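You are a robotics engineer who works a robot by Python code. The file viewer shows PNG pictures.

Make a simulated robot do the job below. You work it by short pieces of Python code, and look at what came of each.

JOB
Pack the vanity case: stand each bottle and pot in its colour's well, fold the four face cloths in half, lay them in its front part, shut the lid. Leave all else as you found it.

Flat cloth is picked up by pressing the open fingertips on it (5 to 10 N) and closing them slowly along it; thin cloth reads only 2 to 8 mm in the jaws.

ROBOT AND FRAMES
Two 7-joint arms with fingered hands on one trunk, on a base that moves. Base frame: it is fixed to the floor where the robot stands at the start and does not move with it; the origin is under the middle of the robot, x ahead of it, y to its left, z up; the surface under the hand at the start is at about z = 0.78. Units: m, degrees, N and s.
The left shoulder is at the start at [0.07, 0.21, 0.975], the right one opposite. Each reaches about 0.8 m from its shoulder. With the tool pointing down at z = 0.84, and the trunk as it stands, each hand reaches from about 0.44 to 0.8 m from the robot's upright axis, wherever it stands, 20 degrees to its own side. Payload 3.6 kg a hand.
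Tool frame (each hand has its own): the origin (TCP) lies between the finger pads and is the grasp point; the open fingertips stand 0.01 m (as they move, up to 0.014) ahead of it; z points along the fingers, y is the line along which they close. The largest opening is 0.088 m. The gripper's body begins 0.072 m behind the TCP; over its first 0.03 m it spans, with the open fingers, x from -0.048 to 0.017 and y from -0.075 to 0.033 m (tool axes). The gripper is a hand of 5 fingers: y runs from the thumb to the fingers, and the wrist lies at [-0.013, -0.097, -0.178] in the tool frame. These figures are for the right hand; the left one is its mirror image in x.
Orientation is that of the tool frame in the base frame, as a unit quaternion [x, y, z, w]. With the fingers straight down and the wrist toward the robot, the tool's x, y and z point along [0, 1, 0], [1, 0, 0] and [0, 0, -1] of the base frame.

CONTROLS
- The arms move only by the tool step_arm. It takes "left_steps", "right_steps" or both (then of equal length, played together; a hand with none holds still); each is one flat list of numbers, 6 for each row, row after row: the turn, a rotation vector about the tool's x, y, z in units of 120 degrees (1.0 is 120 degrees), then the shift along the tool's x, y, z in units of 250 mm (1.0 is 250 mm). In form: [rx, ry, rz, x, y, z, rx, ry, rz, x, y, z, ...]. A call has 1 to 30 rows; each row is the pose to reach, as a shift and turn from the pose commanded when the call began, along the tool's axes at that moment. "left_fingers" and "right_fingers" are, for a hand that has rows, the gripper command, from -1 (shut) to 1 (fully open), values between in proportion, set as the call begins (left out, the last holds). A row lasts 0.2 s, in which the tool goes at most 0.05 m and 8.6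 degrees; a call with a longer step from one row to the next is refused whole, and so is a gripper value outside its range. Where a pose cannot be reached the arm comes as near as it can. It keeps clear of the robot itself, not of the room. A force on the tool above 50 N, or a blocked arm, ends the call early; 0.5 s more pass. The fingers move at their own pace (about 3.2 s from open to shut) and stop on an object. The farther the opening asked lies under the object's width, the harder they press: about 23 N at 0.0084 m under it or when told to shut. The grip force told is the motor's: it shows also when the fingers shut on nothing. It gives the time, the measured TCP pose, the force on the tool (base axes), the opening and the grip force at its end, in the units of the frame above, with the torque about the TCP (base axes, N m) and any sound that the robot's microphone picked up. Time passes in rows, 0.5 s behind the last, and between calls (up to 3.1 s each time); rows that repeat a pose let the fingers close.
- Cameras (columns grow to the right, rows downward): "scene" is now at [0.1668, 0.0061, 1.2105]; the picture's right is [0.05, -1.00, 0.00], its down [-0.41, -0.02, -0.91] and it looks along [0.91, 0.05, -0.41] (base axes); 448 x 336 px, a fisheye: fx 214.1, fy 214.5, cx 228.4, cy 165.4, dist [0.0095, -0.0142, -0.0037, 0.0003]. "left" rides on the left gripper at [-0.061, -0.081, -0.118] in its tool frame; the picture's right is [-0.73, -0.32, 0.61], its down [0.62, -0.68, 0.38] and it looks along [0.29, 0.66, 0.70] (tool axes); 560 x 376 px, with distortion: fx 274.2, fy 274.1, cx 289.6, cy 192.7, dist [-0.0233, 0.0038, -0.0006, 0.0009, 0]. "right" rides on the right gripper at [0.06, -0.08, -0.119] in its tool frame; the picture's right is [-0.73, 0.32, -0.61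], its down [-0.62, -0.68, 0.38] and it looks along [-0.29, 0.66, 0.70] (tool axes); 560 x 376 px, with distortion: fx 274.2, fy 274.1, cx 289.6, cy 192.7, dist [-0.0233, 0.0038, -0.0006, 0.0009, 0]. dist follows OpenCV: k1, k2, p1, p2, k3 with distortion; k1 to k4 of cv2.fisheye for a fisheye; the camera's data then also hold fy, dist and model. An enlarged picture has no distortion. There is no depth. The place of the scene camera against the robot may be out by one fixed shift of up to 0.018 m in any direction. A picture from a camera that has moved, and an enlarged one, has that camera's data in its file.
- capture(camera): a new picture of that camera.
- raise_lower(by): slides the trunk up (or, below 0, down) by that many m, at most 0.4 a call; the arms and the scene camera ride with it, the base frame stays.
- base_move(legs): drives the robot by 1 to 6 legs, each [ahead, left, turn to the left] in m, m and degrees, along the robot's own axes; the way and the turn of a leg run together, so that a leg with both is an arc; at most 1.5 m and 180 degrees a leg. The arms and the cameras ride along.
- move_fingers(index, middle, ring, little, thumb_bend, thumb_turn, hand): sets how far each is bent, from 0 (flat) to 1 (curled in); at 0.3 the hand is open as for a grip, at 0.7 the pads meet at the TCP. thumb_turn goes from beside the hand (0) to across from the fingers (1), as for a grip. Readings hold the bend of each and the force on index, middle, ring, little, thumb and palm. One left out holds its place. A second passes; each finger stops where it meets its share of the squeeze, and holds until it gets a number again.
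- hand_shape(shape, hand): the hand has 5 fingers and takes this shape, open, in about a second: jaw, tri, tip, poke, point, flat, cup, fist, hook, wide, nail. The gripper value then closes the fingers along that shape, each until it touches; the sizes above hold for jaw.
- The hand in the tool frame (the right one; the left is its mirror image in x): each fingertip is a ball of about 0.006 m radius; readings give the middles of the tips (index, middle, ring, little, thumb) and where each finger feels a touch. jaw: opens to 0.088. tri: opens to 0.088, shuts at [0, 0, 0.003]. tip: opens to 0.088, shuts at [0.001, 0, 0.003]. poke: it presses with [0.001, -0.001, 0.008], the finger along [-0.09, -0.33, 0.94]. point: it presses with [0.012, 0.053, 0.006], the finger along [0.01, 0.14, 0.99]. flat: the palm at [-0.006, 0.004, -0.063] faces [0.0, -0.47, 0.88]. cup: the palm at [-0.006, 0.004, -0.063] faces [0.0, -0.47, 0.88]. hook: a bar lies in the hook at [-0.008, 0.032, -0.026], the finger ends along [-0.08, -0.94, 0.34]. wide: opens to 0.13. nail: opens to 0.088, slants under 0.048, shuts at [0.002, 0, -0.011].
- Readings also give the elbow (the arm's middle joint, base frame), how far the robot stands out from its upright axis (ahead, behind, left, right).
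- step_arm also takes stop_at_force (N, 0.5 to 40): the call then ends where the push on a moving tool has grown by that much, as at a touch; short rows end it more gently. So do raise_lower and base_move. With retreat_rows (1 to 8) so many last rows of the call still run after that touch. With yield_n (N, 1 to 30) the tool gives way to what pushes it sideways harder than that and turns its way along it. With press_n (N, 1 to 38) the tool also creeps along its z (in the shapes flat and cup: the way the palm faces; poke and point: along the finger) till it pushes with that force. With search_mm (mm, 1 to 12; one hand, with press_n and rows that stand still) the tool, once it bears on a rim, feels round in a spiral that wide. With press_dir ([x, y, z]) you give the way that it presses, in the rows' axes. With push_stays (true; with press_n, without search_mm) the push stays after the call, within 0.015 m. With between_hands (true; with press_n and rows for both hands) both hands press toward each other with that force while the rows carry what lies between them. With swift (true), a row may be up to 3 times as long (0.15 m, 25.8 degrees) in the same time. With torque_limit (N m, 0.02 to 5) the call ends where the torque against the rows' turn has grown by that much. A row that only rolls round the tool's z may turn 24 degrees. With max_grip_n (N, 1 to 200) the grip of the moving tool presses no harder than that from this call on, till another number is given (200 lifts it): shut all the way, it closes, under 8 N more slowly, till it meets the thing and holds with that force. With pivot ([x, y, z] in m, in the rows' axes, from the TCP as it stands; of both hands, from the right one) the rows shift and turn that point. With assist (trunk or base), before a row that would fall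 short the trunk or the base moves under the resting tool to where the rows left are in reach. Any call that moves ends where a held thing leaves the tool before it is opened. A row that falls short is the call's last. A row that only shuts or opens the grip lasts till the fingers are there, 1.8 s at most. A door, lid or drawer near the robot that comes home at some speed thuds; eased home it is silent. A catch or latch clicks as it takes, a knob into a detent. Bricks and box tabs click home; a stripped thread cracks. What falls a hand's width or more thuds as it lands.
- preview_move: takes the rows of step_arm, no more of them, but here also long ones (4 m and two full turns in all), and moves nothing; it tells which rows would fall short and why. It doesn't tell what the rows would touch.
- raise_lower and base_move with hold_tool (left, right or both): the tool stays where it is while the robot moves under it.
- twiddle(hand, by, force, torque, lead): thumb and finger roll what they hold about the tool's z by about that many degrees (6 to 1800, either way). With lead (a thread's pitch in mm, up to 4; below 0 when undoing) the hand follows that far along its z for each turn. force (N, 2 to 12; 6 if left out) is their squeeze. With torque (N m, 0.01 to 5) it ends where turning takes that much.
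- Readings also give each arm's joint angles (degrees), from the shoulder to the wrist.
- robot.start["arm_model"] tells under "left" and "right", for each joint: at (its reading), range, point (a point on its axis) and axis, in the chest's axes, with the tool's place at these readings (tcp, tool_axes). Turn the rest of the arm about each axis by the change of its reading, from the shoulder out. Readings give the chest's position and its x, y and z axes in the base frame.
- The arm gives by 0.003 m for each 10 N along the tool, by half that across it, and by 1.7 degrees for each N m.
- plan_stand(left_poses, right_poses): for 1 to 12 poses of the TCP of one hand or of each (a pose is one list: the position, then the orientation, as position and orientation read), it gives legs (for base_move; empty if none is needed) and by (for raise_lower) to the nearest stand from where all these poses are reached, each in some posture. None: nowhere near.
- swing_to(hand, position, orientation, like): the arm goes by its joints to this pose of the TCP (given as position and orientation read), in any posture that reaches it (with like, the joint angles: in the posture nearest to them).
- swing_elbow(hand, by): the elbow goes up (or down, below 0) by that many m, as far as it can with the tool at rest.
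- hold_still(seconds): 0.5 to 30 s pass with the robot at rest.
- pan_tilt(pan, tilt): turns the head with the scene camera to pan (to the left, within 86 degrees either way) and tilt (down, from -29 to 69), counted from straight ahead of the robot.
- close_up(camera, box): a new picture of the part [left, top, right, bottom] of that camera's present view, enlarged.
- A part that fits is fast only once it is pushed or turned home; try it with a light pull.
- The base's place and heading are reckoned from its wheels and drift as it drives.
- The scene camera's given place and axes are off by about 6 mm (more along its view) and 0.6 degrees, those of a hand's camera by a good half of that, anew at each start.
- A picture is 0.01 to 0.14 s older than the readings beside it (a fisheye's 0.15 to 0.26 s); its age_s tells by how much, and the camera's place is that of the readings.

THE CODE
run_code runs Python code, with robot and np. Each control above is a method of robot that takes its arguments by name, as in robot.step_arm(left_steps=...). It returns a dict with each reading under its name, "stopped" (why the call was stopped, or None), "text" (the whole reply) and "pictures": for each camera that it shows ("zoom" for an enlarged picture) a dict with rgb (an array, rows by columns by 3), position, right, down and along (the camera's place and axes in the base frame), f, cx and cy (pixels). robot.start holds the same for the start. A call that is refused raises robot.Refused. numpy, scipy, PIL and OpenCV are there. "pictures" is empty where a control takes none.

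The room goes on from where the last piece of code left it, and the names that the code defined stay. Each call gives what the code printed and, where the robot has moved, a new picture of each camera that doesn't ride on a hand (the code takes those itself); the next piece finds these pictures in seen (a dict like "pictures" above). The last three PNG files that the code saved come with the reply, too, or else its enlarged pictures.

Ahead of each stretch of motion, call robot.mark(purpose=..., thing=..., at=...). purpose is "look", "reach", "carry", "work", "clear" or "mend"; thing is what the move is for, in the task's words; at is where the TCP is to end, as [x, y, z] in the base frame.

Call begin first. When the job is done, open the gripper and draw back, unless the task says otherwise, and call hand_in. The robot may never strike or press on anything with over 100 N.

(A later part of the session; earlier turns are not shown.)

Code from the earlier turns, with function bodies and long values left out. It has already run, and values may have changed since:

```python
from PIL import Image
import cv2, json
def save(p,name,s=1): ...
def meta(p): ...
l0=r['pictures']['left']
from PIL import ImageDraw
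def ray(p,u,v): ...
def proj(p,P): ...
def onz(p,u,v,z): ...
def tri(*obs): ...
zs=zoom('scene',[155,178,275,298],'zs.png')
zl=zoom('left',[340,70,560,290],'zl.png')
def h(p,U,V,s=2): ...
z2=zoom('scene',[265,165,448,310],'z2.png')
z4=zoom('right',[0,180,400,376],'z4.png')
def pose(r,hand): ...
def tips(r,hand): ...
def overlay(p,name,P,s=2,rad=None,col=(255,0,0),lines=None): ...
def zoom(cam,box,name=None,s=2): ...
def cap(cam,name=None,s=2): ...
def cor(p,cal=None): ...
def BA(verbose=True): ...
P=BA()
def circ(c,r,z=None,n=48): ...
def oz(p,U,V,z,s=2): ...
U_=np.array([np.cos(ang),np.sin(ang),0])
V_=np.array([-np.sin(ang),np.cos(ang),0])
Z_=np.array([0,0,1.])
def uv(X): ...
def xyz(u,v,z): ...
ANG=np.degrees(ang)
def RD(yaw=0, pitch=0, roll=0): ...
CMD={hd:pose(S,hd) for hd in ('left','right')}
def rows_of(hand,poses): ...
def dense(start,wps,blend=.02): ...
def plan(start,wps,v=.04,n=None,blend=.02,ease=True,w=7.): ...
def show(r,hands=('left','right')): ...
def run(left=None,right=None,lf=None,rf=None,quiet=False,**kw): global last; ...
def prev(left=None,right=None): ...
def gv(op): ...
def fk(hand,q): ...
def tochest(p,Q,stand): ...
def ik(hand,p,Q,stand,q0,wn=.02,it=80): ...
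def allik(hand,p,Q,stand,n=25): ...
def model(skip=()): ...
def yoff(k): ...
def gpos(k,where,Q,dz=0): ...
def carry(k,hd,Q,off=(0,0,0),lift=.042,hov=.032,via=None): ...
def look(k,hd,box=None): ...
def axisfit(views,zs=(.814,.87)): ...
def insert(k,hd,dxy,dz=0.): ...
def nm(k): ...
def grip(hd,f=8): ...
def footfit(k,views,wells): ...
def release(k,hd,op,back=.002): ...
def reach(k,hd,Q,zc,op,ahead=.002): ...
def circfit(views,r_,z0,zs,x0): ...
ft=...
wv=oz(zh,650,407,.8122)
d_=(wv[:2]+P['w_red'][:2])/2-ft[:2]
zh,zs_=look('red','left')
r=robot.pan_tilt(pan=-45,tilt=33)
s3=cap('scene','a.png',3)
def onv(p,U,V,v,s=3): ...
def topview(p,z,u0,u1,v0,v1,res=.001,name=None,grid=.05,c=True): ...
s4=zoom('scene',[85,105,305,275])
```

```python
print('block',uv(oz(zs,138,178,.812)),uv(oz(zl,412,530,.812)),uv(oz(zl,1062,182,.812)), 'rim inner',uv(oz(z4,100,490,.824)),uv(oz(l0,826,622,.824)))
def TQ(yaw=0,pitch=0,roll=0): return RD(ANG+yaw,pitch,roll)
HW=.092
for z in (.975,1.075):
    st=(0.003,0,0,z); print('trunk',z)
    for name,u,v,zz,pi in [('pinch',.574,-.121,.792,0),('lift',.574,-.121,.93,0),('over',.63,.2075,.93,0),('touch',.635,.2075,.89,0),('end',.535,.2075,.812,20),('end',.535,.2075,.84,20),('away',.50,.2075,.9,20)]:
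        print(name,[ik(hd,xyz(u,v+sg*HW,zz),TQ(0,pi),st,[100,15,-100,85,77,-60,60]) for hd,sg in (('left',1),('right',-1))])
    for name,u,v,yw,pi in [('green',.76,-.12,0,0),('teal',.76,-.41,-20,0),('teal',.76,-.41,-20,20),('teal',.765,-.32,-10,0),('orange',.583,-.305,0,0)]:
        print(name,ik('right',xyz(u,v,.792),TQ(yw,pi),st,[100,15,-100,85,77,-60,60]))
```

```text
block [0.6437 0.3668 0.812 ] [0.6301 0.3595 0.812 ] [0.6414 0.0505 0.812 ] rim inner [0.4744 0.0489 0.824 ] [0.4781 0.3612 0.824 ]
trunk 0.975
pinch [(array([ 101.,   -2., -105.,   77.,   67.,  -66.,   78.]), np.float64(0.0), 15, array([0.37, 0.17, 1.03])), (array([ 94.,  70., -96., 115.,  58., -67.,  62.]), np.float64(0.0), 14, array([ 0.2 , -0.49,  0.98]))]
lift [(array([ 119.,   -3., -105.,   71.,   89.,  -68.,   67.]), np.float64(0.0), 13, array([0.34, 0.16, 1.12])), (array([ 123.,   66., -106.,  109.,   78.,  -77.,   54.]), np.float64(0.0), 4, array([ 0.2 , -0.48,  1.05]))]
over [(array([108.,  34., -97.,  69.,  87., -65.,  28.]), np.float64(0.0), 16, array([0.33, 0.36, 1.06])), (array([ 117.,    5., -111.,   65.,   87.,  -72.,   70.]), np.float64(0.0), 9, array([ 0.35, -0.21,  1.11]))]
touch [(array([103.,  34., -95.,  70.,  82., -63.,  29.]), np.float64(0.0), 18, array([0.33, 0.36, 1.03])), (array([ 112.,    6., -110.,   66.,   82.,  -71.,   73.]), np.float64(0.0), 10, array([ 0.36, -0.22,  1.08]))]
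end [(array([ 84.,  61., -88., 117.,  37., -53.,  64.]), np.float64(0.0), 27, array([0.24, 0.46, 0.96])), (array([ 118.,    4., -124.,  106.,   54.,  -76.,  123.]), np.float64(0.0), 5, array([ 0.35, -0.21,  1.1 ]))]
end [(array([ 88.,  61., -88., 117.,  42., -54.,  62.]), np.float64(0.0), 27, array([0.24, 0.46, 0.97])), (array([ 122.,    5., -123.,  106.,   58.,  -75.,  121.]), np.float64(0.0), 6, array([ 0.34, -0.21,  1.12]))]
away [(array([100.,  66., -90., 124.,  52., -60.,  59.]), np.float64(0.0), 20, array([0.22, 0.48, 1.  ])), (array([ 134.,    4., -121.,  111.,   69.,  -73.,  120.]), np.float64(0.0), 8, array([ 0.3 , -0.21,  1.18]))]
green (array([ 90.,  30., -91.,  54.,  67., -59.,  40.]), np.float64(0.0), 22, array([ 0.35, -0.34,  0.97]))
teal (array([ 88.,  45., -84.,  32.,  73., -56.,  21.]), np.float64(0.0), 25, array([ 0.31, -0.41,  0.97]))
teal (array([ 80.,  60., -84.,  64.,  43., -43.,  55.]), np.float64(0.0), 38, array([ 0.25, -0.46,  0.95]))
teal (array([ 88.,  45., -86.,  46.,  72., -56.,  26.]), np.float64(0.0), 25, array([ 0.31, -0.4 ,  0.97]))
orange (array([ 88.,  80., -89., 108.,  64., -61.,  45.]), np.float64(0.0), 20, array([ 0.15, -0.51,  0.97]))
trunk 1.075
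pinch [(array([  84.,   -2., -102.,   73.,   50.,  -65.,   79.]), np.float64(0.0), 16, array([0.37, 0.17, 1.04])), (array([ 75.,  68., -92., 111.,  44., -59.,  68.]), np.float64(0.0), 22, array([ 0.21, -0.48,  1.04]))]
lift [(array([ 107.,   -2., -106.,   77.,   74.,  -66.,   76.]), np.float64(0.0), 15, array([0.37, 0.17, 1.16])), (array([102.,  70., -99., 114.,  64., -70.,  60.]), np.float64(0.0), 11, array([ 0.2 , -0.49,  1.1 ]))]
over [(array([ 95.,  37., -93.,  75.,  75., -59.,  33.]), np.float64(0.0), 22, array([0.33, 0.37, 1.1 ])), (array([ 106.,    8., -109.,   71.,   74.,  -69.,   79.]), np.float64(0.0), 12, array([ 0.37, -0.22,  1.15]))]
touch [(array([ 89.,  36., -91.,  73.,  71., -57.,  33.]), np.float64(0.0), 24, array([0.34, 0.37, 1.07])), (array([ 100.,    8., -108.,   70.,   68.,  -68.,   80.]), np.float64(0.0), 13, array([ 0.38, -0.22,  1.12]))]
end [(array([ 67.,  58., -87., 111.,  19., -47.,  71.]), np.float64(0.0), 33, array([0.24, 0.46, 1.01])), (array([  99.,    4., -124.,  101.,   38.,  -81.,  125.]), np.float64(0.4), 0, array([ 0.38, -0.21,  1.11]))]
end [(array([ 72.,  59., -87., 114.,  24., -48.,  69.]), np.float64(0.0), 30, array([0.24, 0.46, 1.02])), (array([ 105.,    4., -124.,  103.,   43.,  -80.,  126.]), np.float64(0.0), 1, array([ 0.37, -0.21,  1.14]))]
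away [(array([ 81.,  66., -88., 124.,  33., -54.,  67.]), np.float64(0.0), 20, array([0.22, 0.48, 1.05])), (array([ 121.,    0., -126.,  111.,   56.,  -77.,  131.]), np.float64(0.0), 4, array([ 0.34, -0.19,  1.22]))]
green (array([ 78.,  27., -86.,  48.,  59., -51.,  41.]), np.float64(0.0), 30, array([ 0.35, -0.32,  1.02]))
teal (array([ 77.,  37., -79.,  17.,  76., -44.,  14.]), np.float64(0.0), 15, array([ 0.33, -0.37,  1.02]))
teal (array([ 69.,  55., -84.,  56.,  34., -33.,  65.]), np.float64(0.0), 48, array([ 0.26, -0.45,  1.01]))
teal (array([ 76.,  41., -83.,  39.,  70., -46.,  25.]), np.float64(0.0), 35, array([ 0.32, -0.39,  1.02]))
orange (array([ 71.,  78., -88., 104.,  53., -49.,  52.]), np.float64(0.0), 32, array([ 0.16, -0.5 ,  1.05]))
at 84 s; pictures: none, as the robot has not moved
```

```python
robot.mark(purpose='clear',thing='red bottle',at=[float(x) for x in CMD['left'][0]+[0,0,.08]])
r=robot.raise_lower(by=.08); last=r
for hd in CMD: CMD[hd]=(CMD[hd][0]+[0,0,.08],CMD[hd][1])
show(r); print(r['chest position'])
robot.mark(purpose='reach',thing='beige face cloth',at=[float(x) for x in xyz(.574,-.213,.792)])
r=robot.pan_tilt(pan=-10,tilt=42); r=robot.hand_shape(shape='tri',hand='right'); last=r
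s5=zoom('scene',[110,70,400,290],'a.png')
topview(s5,.782,.38,1.05,-.6,.42,name='b.png')
for hd,sg in (('left',1),('right',-1)):
    print(prev(**{hd:[(xyz(.574,-.121+sg*HW,z_),TQ()) for z_ in (.92,.79,.93)]+[(xyz(.63,.2075+sg*HW,.93),TQ()),(xyz(.635,.2075+sg*HW,.89),TQ()),(xyz(.535,.2075+sg*HW,.812),TQ(0,18)),(xyz(.50,.2075+sg*HW,.9),TQ(0,18))]}))
```

```text
t 85.7 stopped None
  left [ 0.6958 -0.0421  0.9385] uv [0.6924 0.081  0.9385] err mm [-0.1  0.4 -0.2] deg 0.1 F [-0.3, 0.2, 0.1] open 0.0435 grip 0.0 ff [0.1, 0.0, 0.0, 0.1, 0.1, 0.1]
  right [ 0.5349 -0.1401  1.1932] uv [ 0.5512 -0.0438  1.1932] err mm [ 0.5 -1.  -0.4] deg 0.1 F [0.1, -0.4, -0.5] open 0.0877 grip 0.0 ff [0.1, 0.1, 0.1, 0.1, 0.0, 0.0]
[0.0037, -0.0008, 1.0556]
every row is in reach
left fingertips at the last pose, as now bent (base frame): [[0.57, 0.194, 0.905], [0.573, 0.209, 0.905], [0.528, 0.231, 0.943], [0.527, 0.241, 0.948], [0.518, 0.211, 0.889]]
right hand would fall short: row 4, 5 (row 4: the arm would meet the other arm; short by 0.071 m and 0.0 degrees; another posture of the arm reaches the last pose; with assist the robot looks for a place from which the rows are in reach)
right fingertips at the last pose, as now bent (base frame): [[0.559, 0.024, 0.914], [0.558, 0.01, 0.913], [0.49, 0.008, 0.939], [0.484, -0.001, 0.942], [0.465, 0.034, 0.884]]
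at 88 s; pictures: scene, a.png, b.png
```

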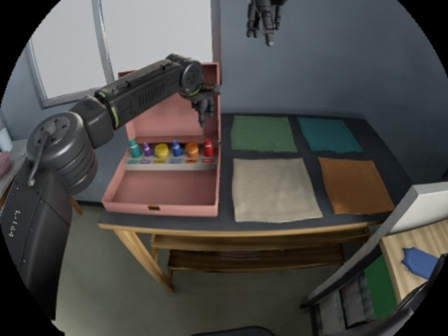

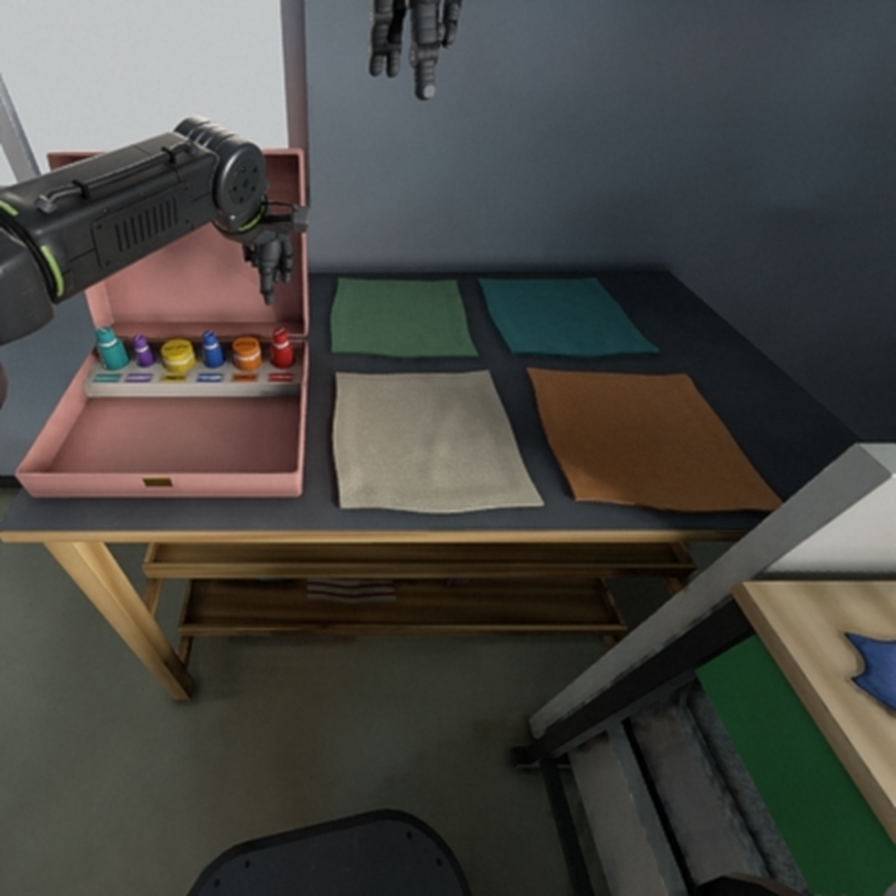

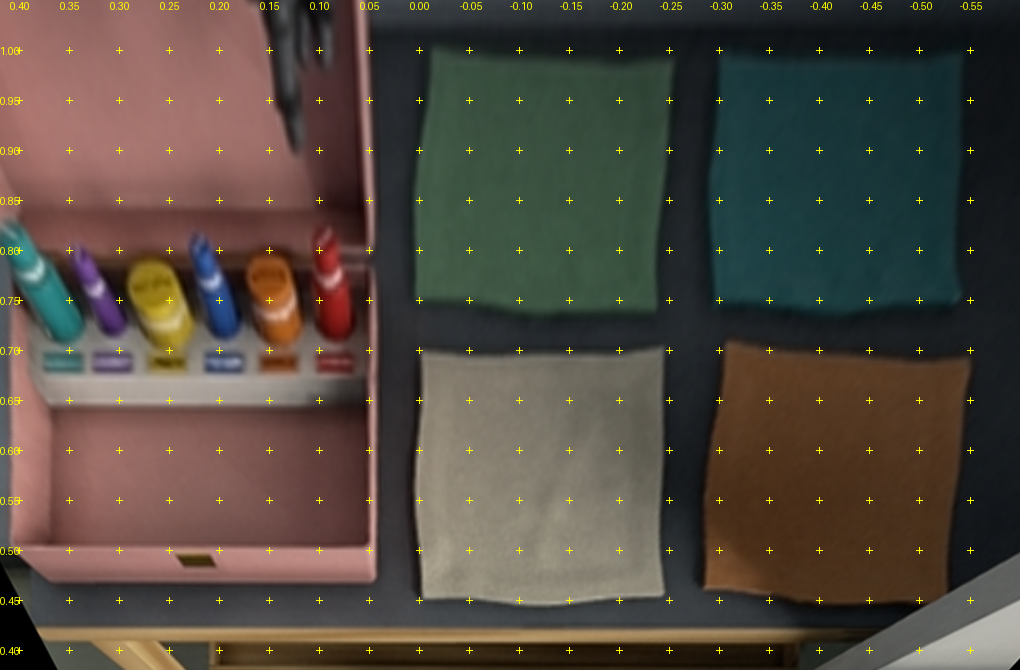

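```python
def both(u,v,z,pitch=0,rot=0,hw=None):
    hw=HW if hw is None else hw; a_=np.radians(rot)
    return {hd:(xyz(u-sg*hw*np.sin(a_),v+sg*hw*np.cos(a_),z),TQ(rot,pitch)) for hd,sg in (('left',1),('right',-1))}
seq=[both(.574,-.121,.93),both(.574,-.121,.79),both(.574,-.121,.94),both(.60,.2075,.94),both(.63,.2075,.89),both(.535,.2075,.812,18),both(.50,.2075,.9,18)]
print(prev(left=[s_['left'] for s_ in seq],right=[s_['right'] for s_ in seq]))
def plan2(wl,wr_,**kw):
    n=max(len(plan(CMD['left'],wl,**kw)),len(plan(CMD['right'],wr_,**kw)))
    return dict(left=plan(CMD['left'],wl,n=n,**kw),right=plan(CMD['right'],wr_,n=n,**kw))
t1=both(.574,-.121,.86); t2=both(.574,-.121,.805)
pl=plan2([(xyz(.62,.04,.93),TQ(-4)),t1['left'],t2['left']],[(xyz(.565,-.213,1.08),TQ()),t1['right'],t2['right']],v=.04,blend=.04)
print(len(pl['left'])); print(prev(**pl))
for a_,b_ in zip(pl['left'],pl['right']): print(uv(a_[0]),uv(b_[0]))
```

```text
every row is in reach
left fingertips at the last pose, as now bent (base frame): [[0.57, 0.194, 0.905], [0.573, 0.209, 0.905], [0.528, 0.231, 0.943], [0.527, 0.241, 0.948], [0.518, 0.211, 0.889]]
right fingertips at the last pose, as now bent (base frame): [[0.559, 0.024, 0.914], [0.558, 0.01, 0.913], [0.49, 0.008, 0.939], [0.484, -0.001, 0.942], [0.465, 0.034, 0.884]]
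14
every row is in reach
left fingertips at the last pose, as now bent (base frame): [[0.586, -0.143, 0.801], [0.588, -0.128, 0.801], [0.557, -0.108, 0.852], [0.558, -0.098, 0.857], [0.531, -0.125, 0.802]]
right fingertips at the last pose, as now bent (base frame): [[0.576, -0.313, 0.804], [0.574, -0.326, 0.803], [0.518, -0.331, 0.848], [0.513, -0.34, 0.852], [0.477, -0.302, 0.805]]
[0.6842 0.0759 0.9377] [ 0.5519 -0.0585  1.1832]
[0.6676 0.0666 0.9357] [ 0.5545 -0.0898  1.1623]
[0.651  0.0573 0.9337] [ 0.5572 -0.121   1.1414]
[0.6346 0.0478 0.9313] [ 0.5598 -0.1523  1.1206]
[0.6202 0.0369 0.9253] [ 0.5625 -0.1835  1.0997]
[0.61   0.0249 0.9146] [ 0.5651 -0.2098  1.0738]
[0.6018 0.0127 0.9023] [ 0.5668 -0.213   1.0365]
[0.5937 0.0006 0.89  ] [ 0.5683 -0.213   0.9989]
[ 0.5856 -0.0116  0.8776] [ 0.5699 -0.213   0.9612]
[ 0.5784 -0.0225  0.8638] [ 0.5714 -0.213   0.9236]
[ 0.5746 -0.0281  0.8461] [ 0.5729 -0.213   0.886 ]
[ 0.574 -0.029  0.827] [ 0.5739 -0.213   0.8483]
[ 0.574  -0.029   0.8117] [ 0.574  -0.213   0.8182]
[ 0.574 -0.029  0.805] [ 0.574 -0.213  0.805]
at 88 s; pictures: scene
```

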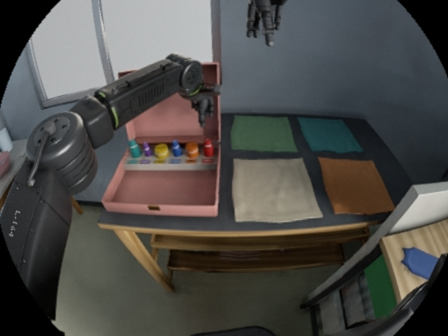

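```python
t1=both(.575,-.121,.86); t2=both(.575,-.121,.803)
pl=plan2([(xyz(.62,.04,.93),TQ(-4)),t1['left'],t2['left']],[(xyz(.565,-.213,1.08),TQ()),t1['right'],t2['right']],v=.04,blend=.04)
r=run(**pl,lf=gv(.05),rf=gv(.05))
print(r['left_fingertips'],r['right_fingertips'],uv(r['right_elbow']),r['right_joint angles'],r['left_joint angles'])
lA=cap('left','a.png'); rA=cap('right','b.png')
```

```text
t 92.1 stopped None
  left [ 0.56   -0.1297  0.8034] uv [ 0.5741 -0.0292  0.8034] err mm [-0.9  0.   0.4] deg 0.2 F [0.0, 0.2, 0.0] open 0.05 grip 0.0 ff [0.0, 0.0, 0.0, 0.0, 0.0, 0.0]
  right [ 0.5273 -0.3111  0.8035] uv [ 0.5738 -0.2135  0.8035] err mm [-1.3 -0.3  0.5] deg 0.3 F [0.1, -0.5, -0.1] open 0.0498 grip 0.0 ff [0.0, 0.0, 0.1, 0.0, 0.0, 0.1]
[[-0.0082, 0.0314, 0.0039], [0.0072, 0.0311, 0.0038], [0.0209, -0.0058, -0.0474], [0.031, -0.0069, -0.0518], [0.0006, -0.0311, 0.0032]] [[0.0071, 0.0312, 0.0042], [-0.0076, 0.0306, 0.003], [-0.0214, -0.006, -0.0459], [-0.0312, -0.0069, -0.052], [0.0005, -0.031, 0.0026]] [ 0.2955 -0.4368  1.079 ] [104.6, 66.6, -121.6, 113.5, 50.3, -54.4, 73.8] [88.7, -1.6, -102.4, 76.4, 54.1, -66.9, 79.5]
at 92 s; pictures: scene, a.png, b.png
```

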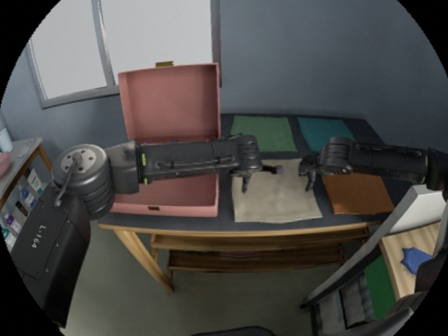

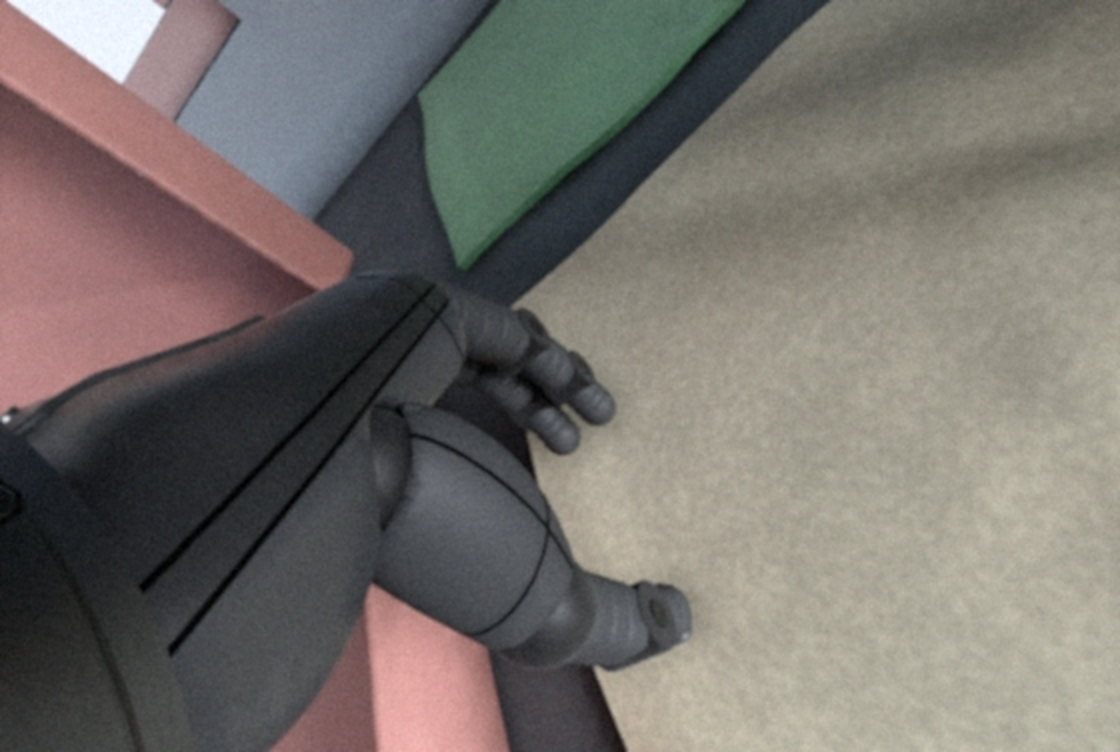

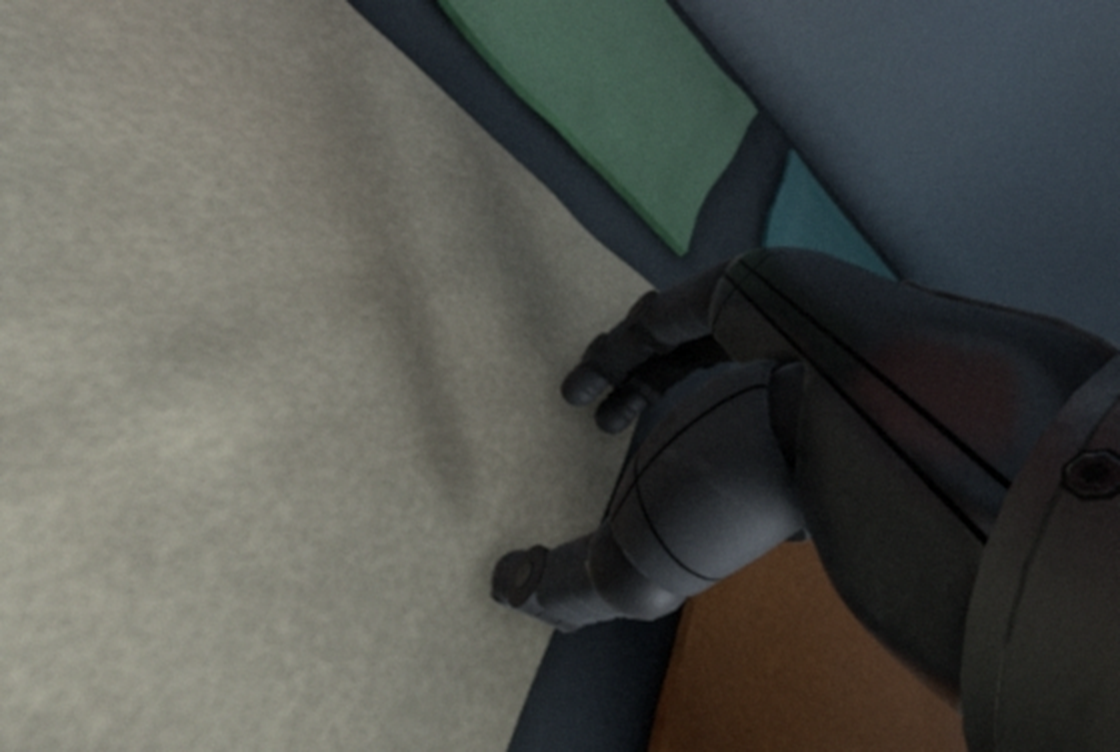

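```python
r=run(left=[CMD['left']]*5,right=[CMD['right']]*5,press_n=6)
print(r['text'])
```

```text
t 93.8 stopped None
  left [ 0.5597 -0.1299  0.7932] uv [ 0.5738 -0.0294  0.7932] err mm [-1.2 -0.2 -9.8] deg 0.2 F [0.1, 0.0, 1.8] open 0.0505 grip 0.0 ff [0.0, 0.0, 0.0, 0.1, 0.0, 0.1]
  right [ 0.5273 -0.3109  0.7933] uv [ 0.5738 -0.2133  0.7933] err mm [-1.3 -0.1 -9.7] deg 0.3 F [0.5, -0.6, 1.9] open 0.05 grip 0.1 ff [0.0, 0.0, 0.1, 0.0, 0.0, 0.0]
t: 93.8
left_position: [0.5597, -0.1299, 0.7932]
left_orientation: [0.768, 0.641, 0.001, 0.0]
left_wrist_force: [0.1, 0.0, 1.8]
left_mean force: [0.04, 0.14, 0.79]
left_ft_torque: [-0.04, 0.02, -0.03]
left_opening: 0.0505
left_grip_force: 0.0
left_shape: tri
left_bend: [0.47, 0.48, 0.95, 0.96, 0.46, 1.0]
left_finger forces: [0.0, 0.0, 0.0, 0.1, 0.0, 0.1]
left_fingertips: [[-0.0082, 0.0314, 0.0039], [0.0068, 0.0316, 0.0027], [0.0209, -0.0058, -0.0474], [0.031, -0.0069, -0.0518], [0.0006, -0.0311, 0.0032]]
left_joint angles: [87.5, -1.8, -102.9, 75.8, 53.0, -66.2, 79.9]
left_elbow: [0.375, 0.172, 1.038]
right_position: [0.5273, -0.3109, 0.7933]
right_orientation: [0.767, 0.642, 0.002, -0.002]
right_wrist_force: [0.5, -0.6, 1.9]
right_mean force: [0.29, -0.36, 0.52]
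right_ft_torque: [0.01, 0.07, 0.02]
right_opening: 0.05
right_grip_force: 0.1
right_shape: tri
right_bend: [0.47, 0.47, 0.95, 0.96, 0.48, 1.0]
right_finger forces: [0.0, 0.0, 0.1, 0.0, 0.0, 0.0]
right_fingertips: [[0.0071, 0.0312, 0.0042], [-0.0068, 0.0305, 0.0026], [-0.0214, -0.006, -0.0459], [-0.0312, -0.0069, -0.052], [0.0005, -0.031, 0.0026]]
right_joint angles: [102.9, 66.2, -121.7, 112.9, 48.7, -53.5, 75.0]
right_elbow: [0.216, -0.481, 1.075]
left joints allow a turn about the tool's z of: [100.0, -40.0]
right joints allow a turn about the tool's z of: [90.0, -30.0]
trunk travel left (down, up): [-0.591, 0.349]
robot x, y, heading: [-0.0006, 0.0006, 0.3]
stands out: [0.62, 0.27, 0.27, 0.56]
chest position: [0.0028, -0.0017, 1.0572]
chest axes: [[1.0, -0.0001, -0.0026], [0.0001, 1.0, 0.0016], [0.0026, -0.0016, 1.0]]
head pan, tilt: [-10.0, 41.9]
at 94 s; pictures: scene
```

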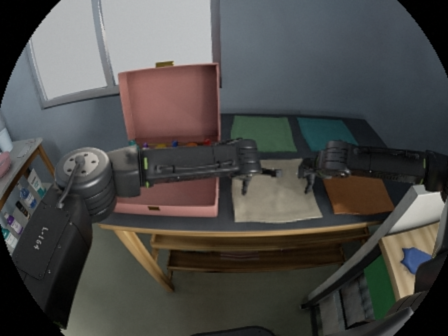

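```python
robot.mark(purpose='work',thing='beige face cloth',at=[float(x) for x in xyz(.575,-.213,.79)])
r=run(left=[CMD['left']]*3,right=[CMD['right']]*3,press_n=7)
r=run(left=[CMD['left']]*10,right=[CMD['right']]*10,lf=-1,rf=-1,press_n=7,max_grip_n=20)
print(r['left_fingertips'],r['right_fingertips'])
lA=cap('left','a.png'); rA=cap('right','b.png'); s6=zoom('scene',[215,130,345,240],'c.png')
```

```text
t 94.5 stopped None
  left [ 0.5595 -0.13    0.7921] uv [ 0.5736 -0.0295  0.7921] err mm [-0.2 -0.1 -1.1] deg 0.2 F [-0.2, -0.3, 4.9] open 0.0495 grip 0.0 ff [0.0, 0.0, 0.0, 0.1, 0.0, 0.0]
  right [ 0.5272 -0.3108  0.7924] uv [ 0.5737 -0.2132  0.7924] err mm [-0.1  0.1 -0.9] deg 0.2 F [0.5, -1.4, 5.0] open 0.05 grip 0.0 ff [0.0, 0.0, 0.1, 0.1, 0.0, 0.0]
t 98.8 stopped None
  left [ 0.5603 -0.1297  0.7931] uv [ 0.5744 -0.0291  0.7931] err mm [0.8 0.3 1. ] deg 0.1 F [2.7, -2.4, 8.2] open 0.0 grip 19.6 ff [0.0, 0.0, 0.0, 0.0, 0.0, 0.1]
  right [ 0.5282 -0.3095  0.7953] uv [ 0.5744 -0.2118  0.7953] err mm [1.  1.3 2.9] deg 0.1 F [3.9, 2.5, 9.1] open 0.0 grip 20.0 ff [0.0, 0.1, 0.0, 0.1, 0.0, 0.0]
[[-0.0091, 0.0033, 0.004], [0.0079, 0.0005, 0.0022], [0.0219, -0.0035, -0.055], [0.0318, -0.005, -0.0588], [-0.004, -0.0099, 0.0019]] [[0.0094, 0.004, 0.0036], [-0.0089, 0.0036, 0.0019], [-0.0214, -0.0039, -0.0548], [-0.0306, -0.0042, -0.0596], [-0.0002, -0.009, 0.0022]]
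at 99 s; pictures: scene, a.png, b.png, c.png
```

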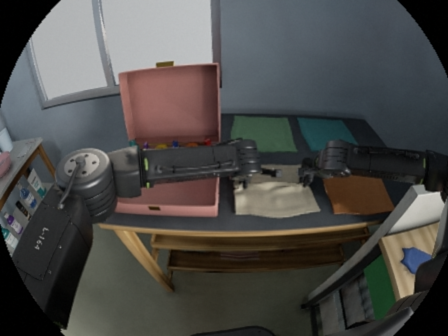

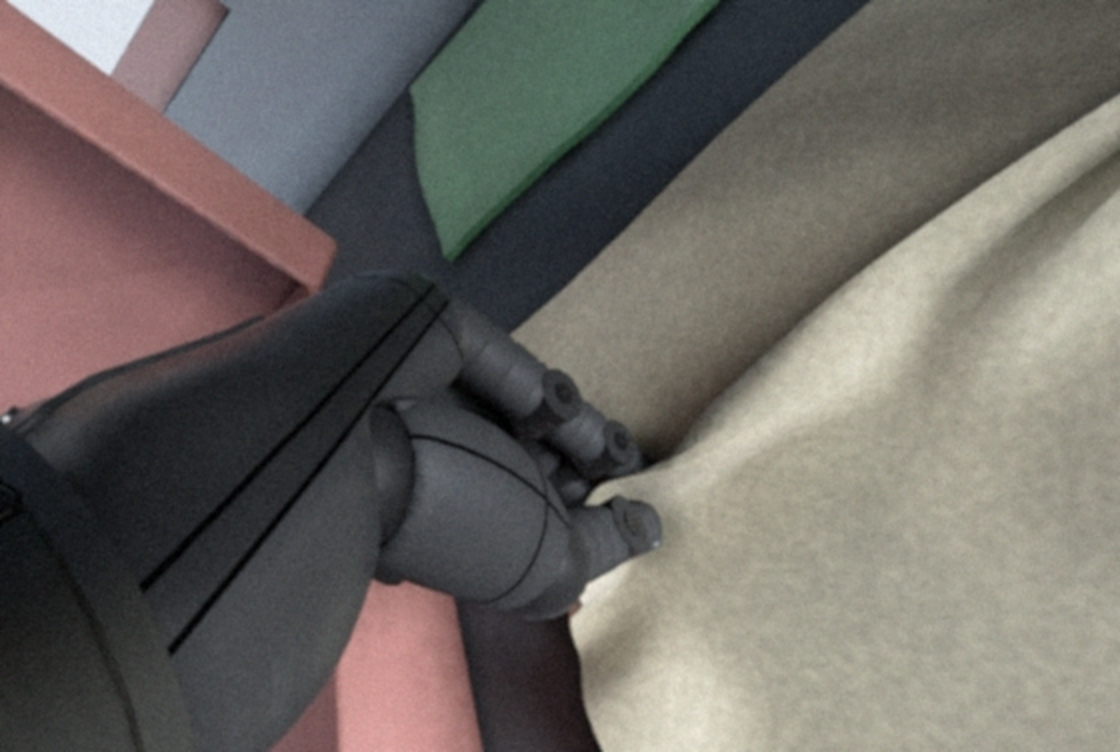

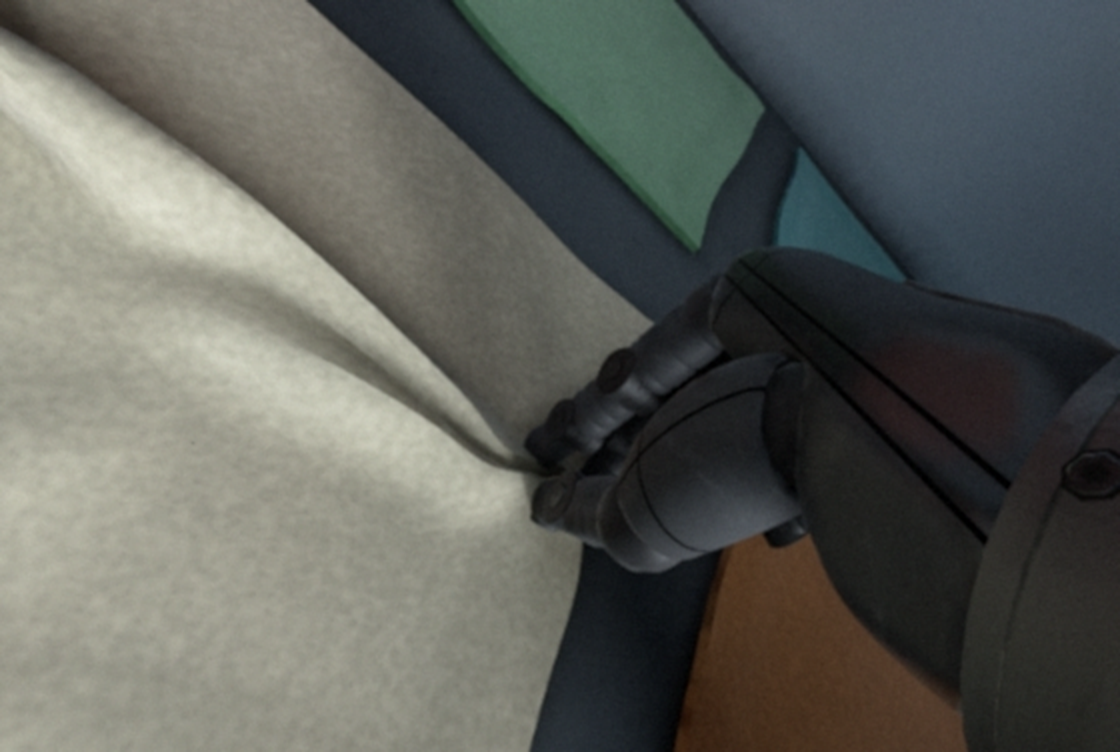

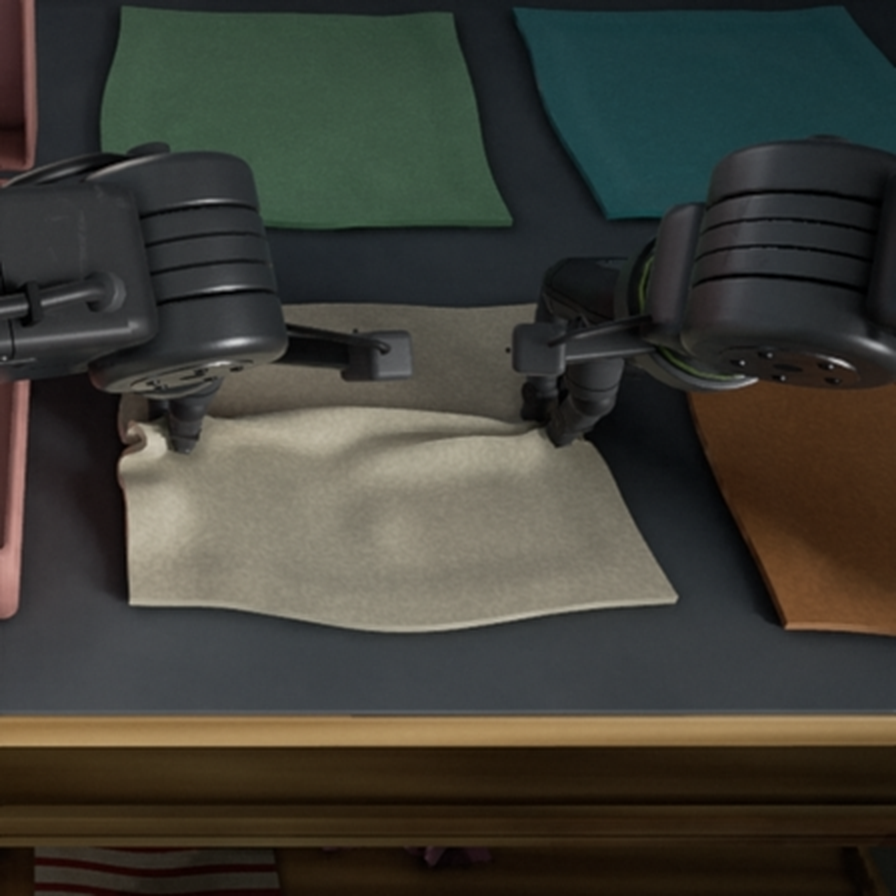

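```python
robot.mark(purpose='work',thing='beige face cloth',at=[float(x) for x in xyz(.575,-.213,.935)])
t1=both(.575,-.121,.935)
r=run(**plan2([t1['left']],[t1['right']],v=.018))
lA=cap('left','a.png'); rA=cap('right','b.png'); s6=zoom('scene',[205,110,355,240],'c.png')
```

```text
t 101.6 stopped None
  left [ 0.5612 -0.1303  0.9311] uv [ 0.5754 -0.0295  0.9311] err mm [ 0.3 -0.6 -3.9] deg 0.5 F [-0.5, -1.6, -0.6] open 0.0 grip 20.4 ff [0.0, 0.0, 0.1, 0.0, 0.0, 0.1]
  right [ 0.5285 -0.3116  0.9304] uv [ 0.5751 -0.2138  0.9304] err mm [-0.1 -0.8 -4.6] deg 0.4 F [0.7, 1.5, -0.3] open 0.0 grip 20.5 ff [0.1, 0.0, 0.0, 0.0, 0.0, 0.0]
at 103 s; pictures: scene, a.png, b.png, c.png
```

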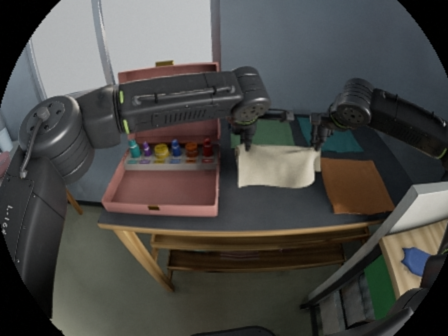

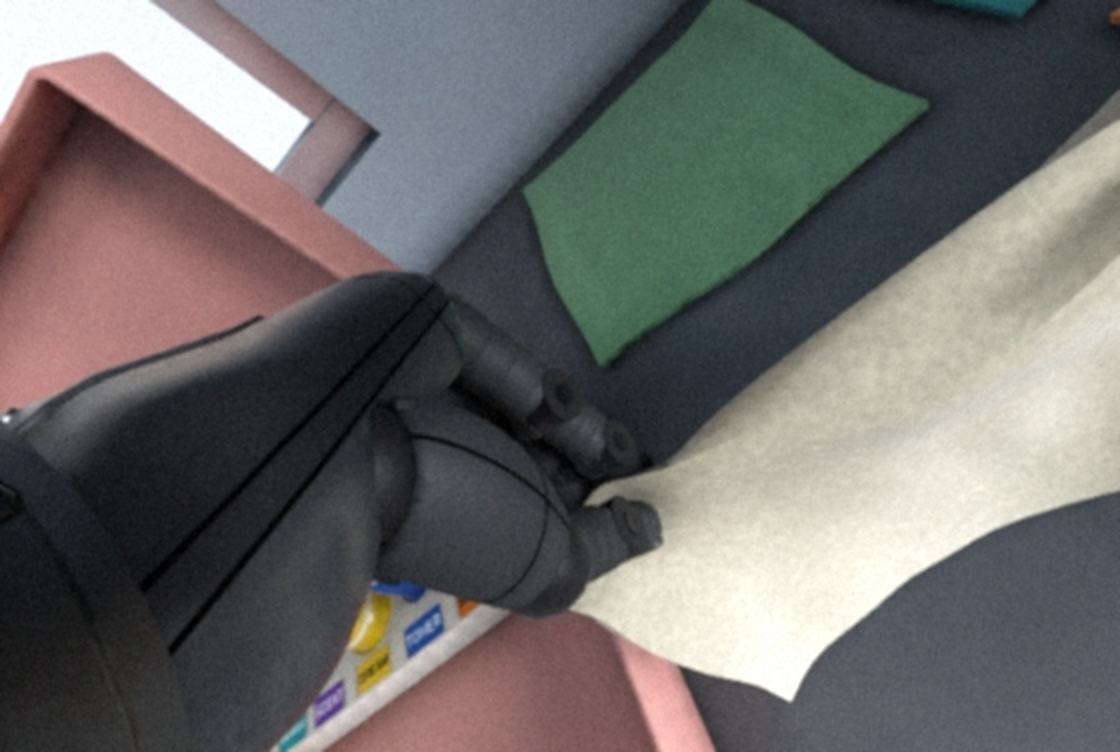

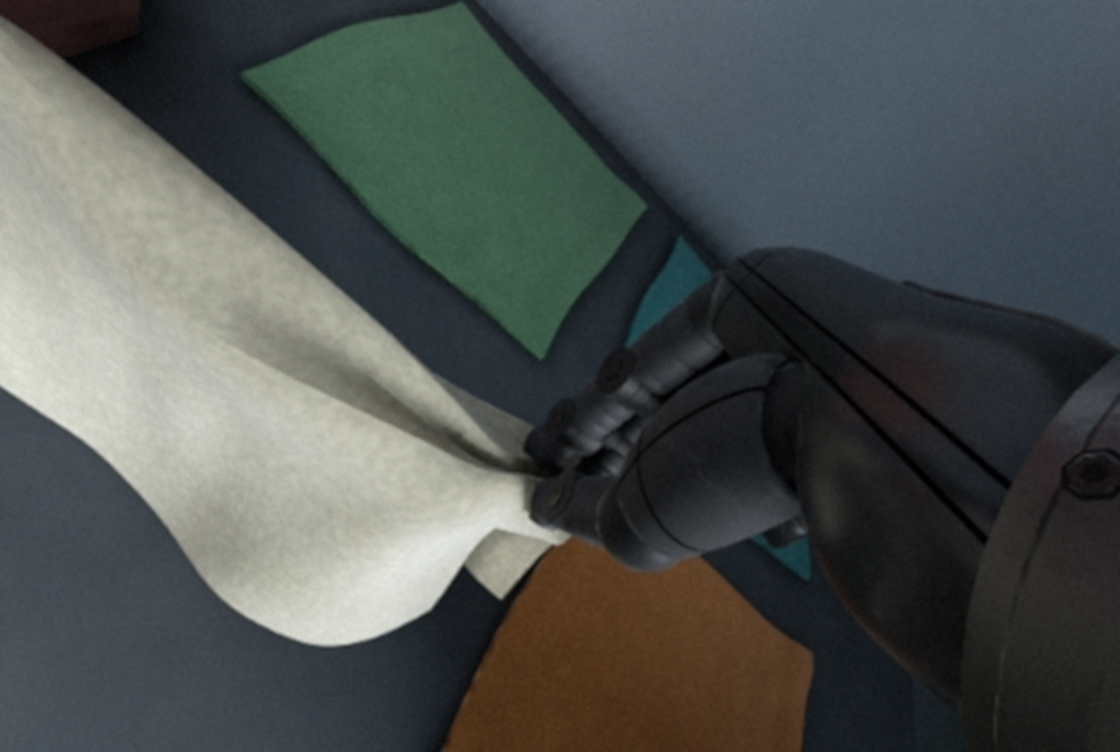

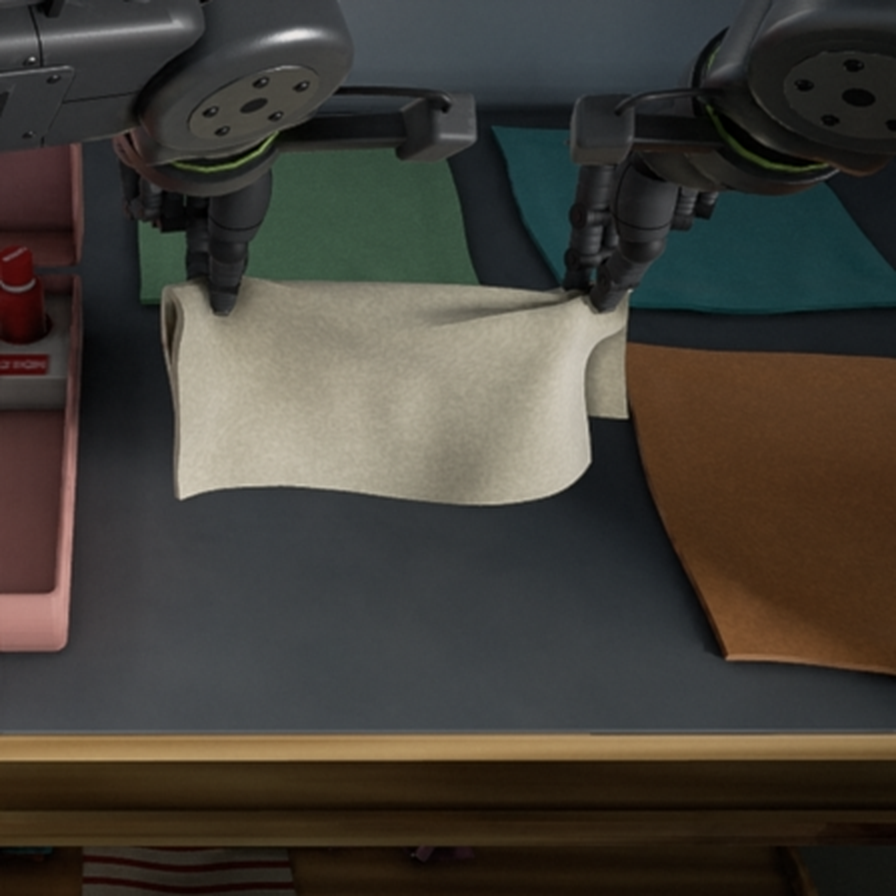

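```python
def sync():
    for hd in CMD: CMD[hd]=pose(last,hd)
sync()
def T(*o): X,e=tri(*[h(cor(p),u_,v_) for p,u_,v_ in o]); return uv(X),e
print('NL',T((s6,180,498),(lA,792,701)))
print('NR',T((s6,591,462),(rA,431,610)))
print('FR',T((s6,627,418),(rA,502,600)))
def onv2(p,U,V,v,s=2): return onv(p,U,V,v,s)
for U,V in [(300,485),(400,499),(480,505),(550,493)]:
    print(U,V,uv(oz(s6,U,V,.83)),uv(oz(s6,U,V,.82)))
for U,V in [(100,450),(210,590),(330,647)]: print(uv(oz(rA,U,V,.83)),uv(oz(rA,U,V,.82)))
for U,V in [(915,575),(1000,528),(1110,497)]: print(uv(oz(lA,U,V,.83)),uv(oz(lA,U,V,.82)))
```

```text
NL (array([ 0.5283, -0.0141,  0.8278]), [0.2, 0.2])
NR (array([ 0.5562, -0.2339,  0.8242]), [0.8, 0.8])
FR (array([ 0.5678, -0.2508,  0.8454]), [0.6, 0.6])
300 485 [ 0.5351 -0.0761  0.83  ] [ 0.5443 -0.0782  0.82  ]
400 499 [ 0.5251 -0.126   0.83  ] [ 0.5341 -0.1293  0.82  ]
480 505 [ 0.5208 -0.1657  0.83  ] [ 0.5297 -0.1699  0.82  ]
550 493 [ 0.5288 -0.2035  0.83  ] [ 0.5378 -0.2086  0.82  ]
[ 0.5413 -0.1086  0.83  ] [ 0.5435 -0.1065  0.82  ]
[ 0.5237 -0.1616  0.83  ] [ 0.5251 -0.1619  0.82  ]
[ 0.5267 -0.2047  0.83  ] [ 0.5283 -0.207   0.82  ]
[ 0.5422 -0.0737  0.83  ] [ 0.544  -0.0732  0.82  ]
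[ 0.5414 -0.1032  0.83  ] [ 0.5431 -0.104   0.82  ]
[ 0.5338 -0.1312  0.83  ] [ 0.5351 -0.1333  0.82  ]
at 103 s; pictures: none, as the robot has not moved
```

```python
tmp=zoom('scene',[215,130,345,240])
for n_,c_ in dict(NL=(130,603),Nmid=(400,631),NR=(678,597),Fmid=(400,305),Fr=(530,305),Fl=(290,305),orangeFL=(785,628),greenFR=(512,224)).items(): print(n_,uv(oz(tmp,*c_,.783)))
a1=zoom('scene',[228,138,268,192],'a.png'); a2=zoom('scene',[292,138,332,192],'b.png'); a3=zoom('right',[150,150,330,330],'c.png')
```

```text
NL [ 0.4737 -0.0052  0.783 ]
Nmid [ 0.4592 -0.119   0.783 ]
NR [ 0.4757 -0.242   0.783 ]
Fmid [ 0.6647 -0.1566  0.783 ]
Fr [ 0.6642 -0.2268  0.783 ]
Fl [ 0.6651 -0.0971  0.783 ]
orangeFL [ 0.4599 -0.2817  0.783 ]
greenFR [ 0.7345 -0.2344  0.783 ]
at 103 s; pictures: a.png, b.png, c.png
```

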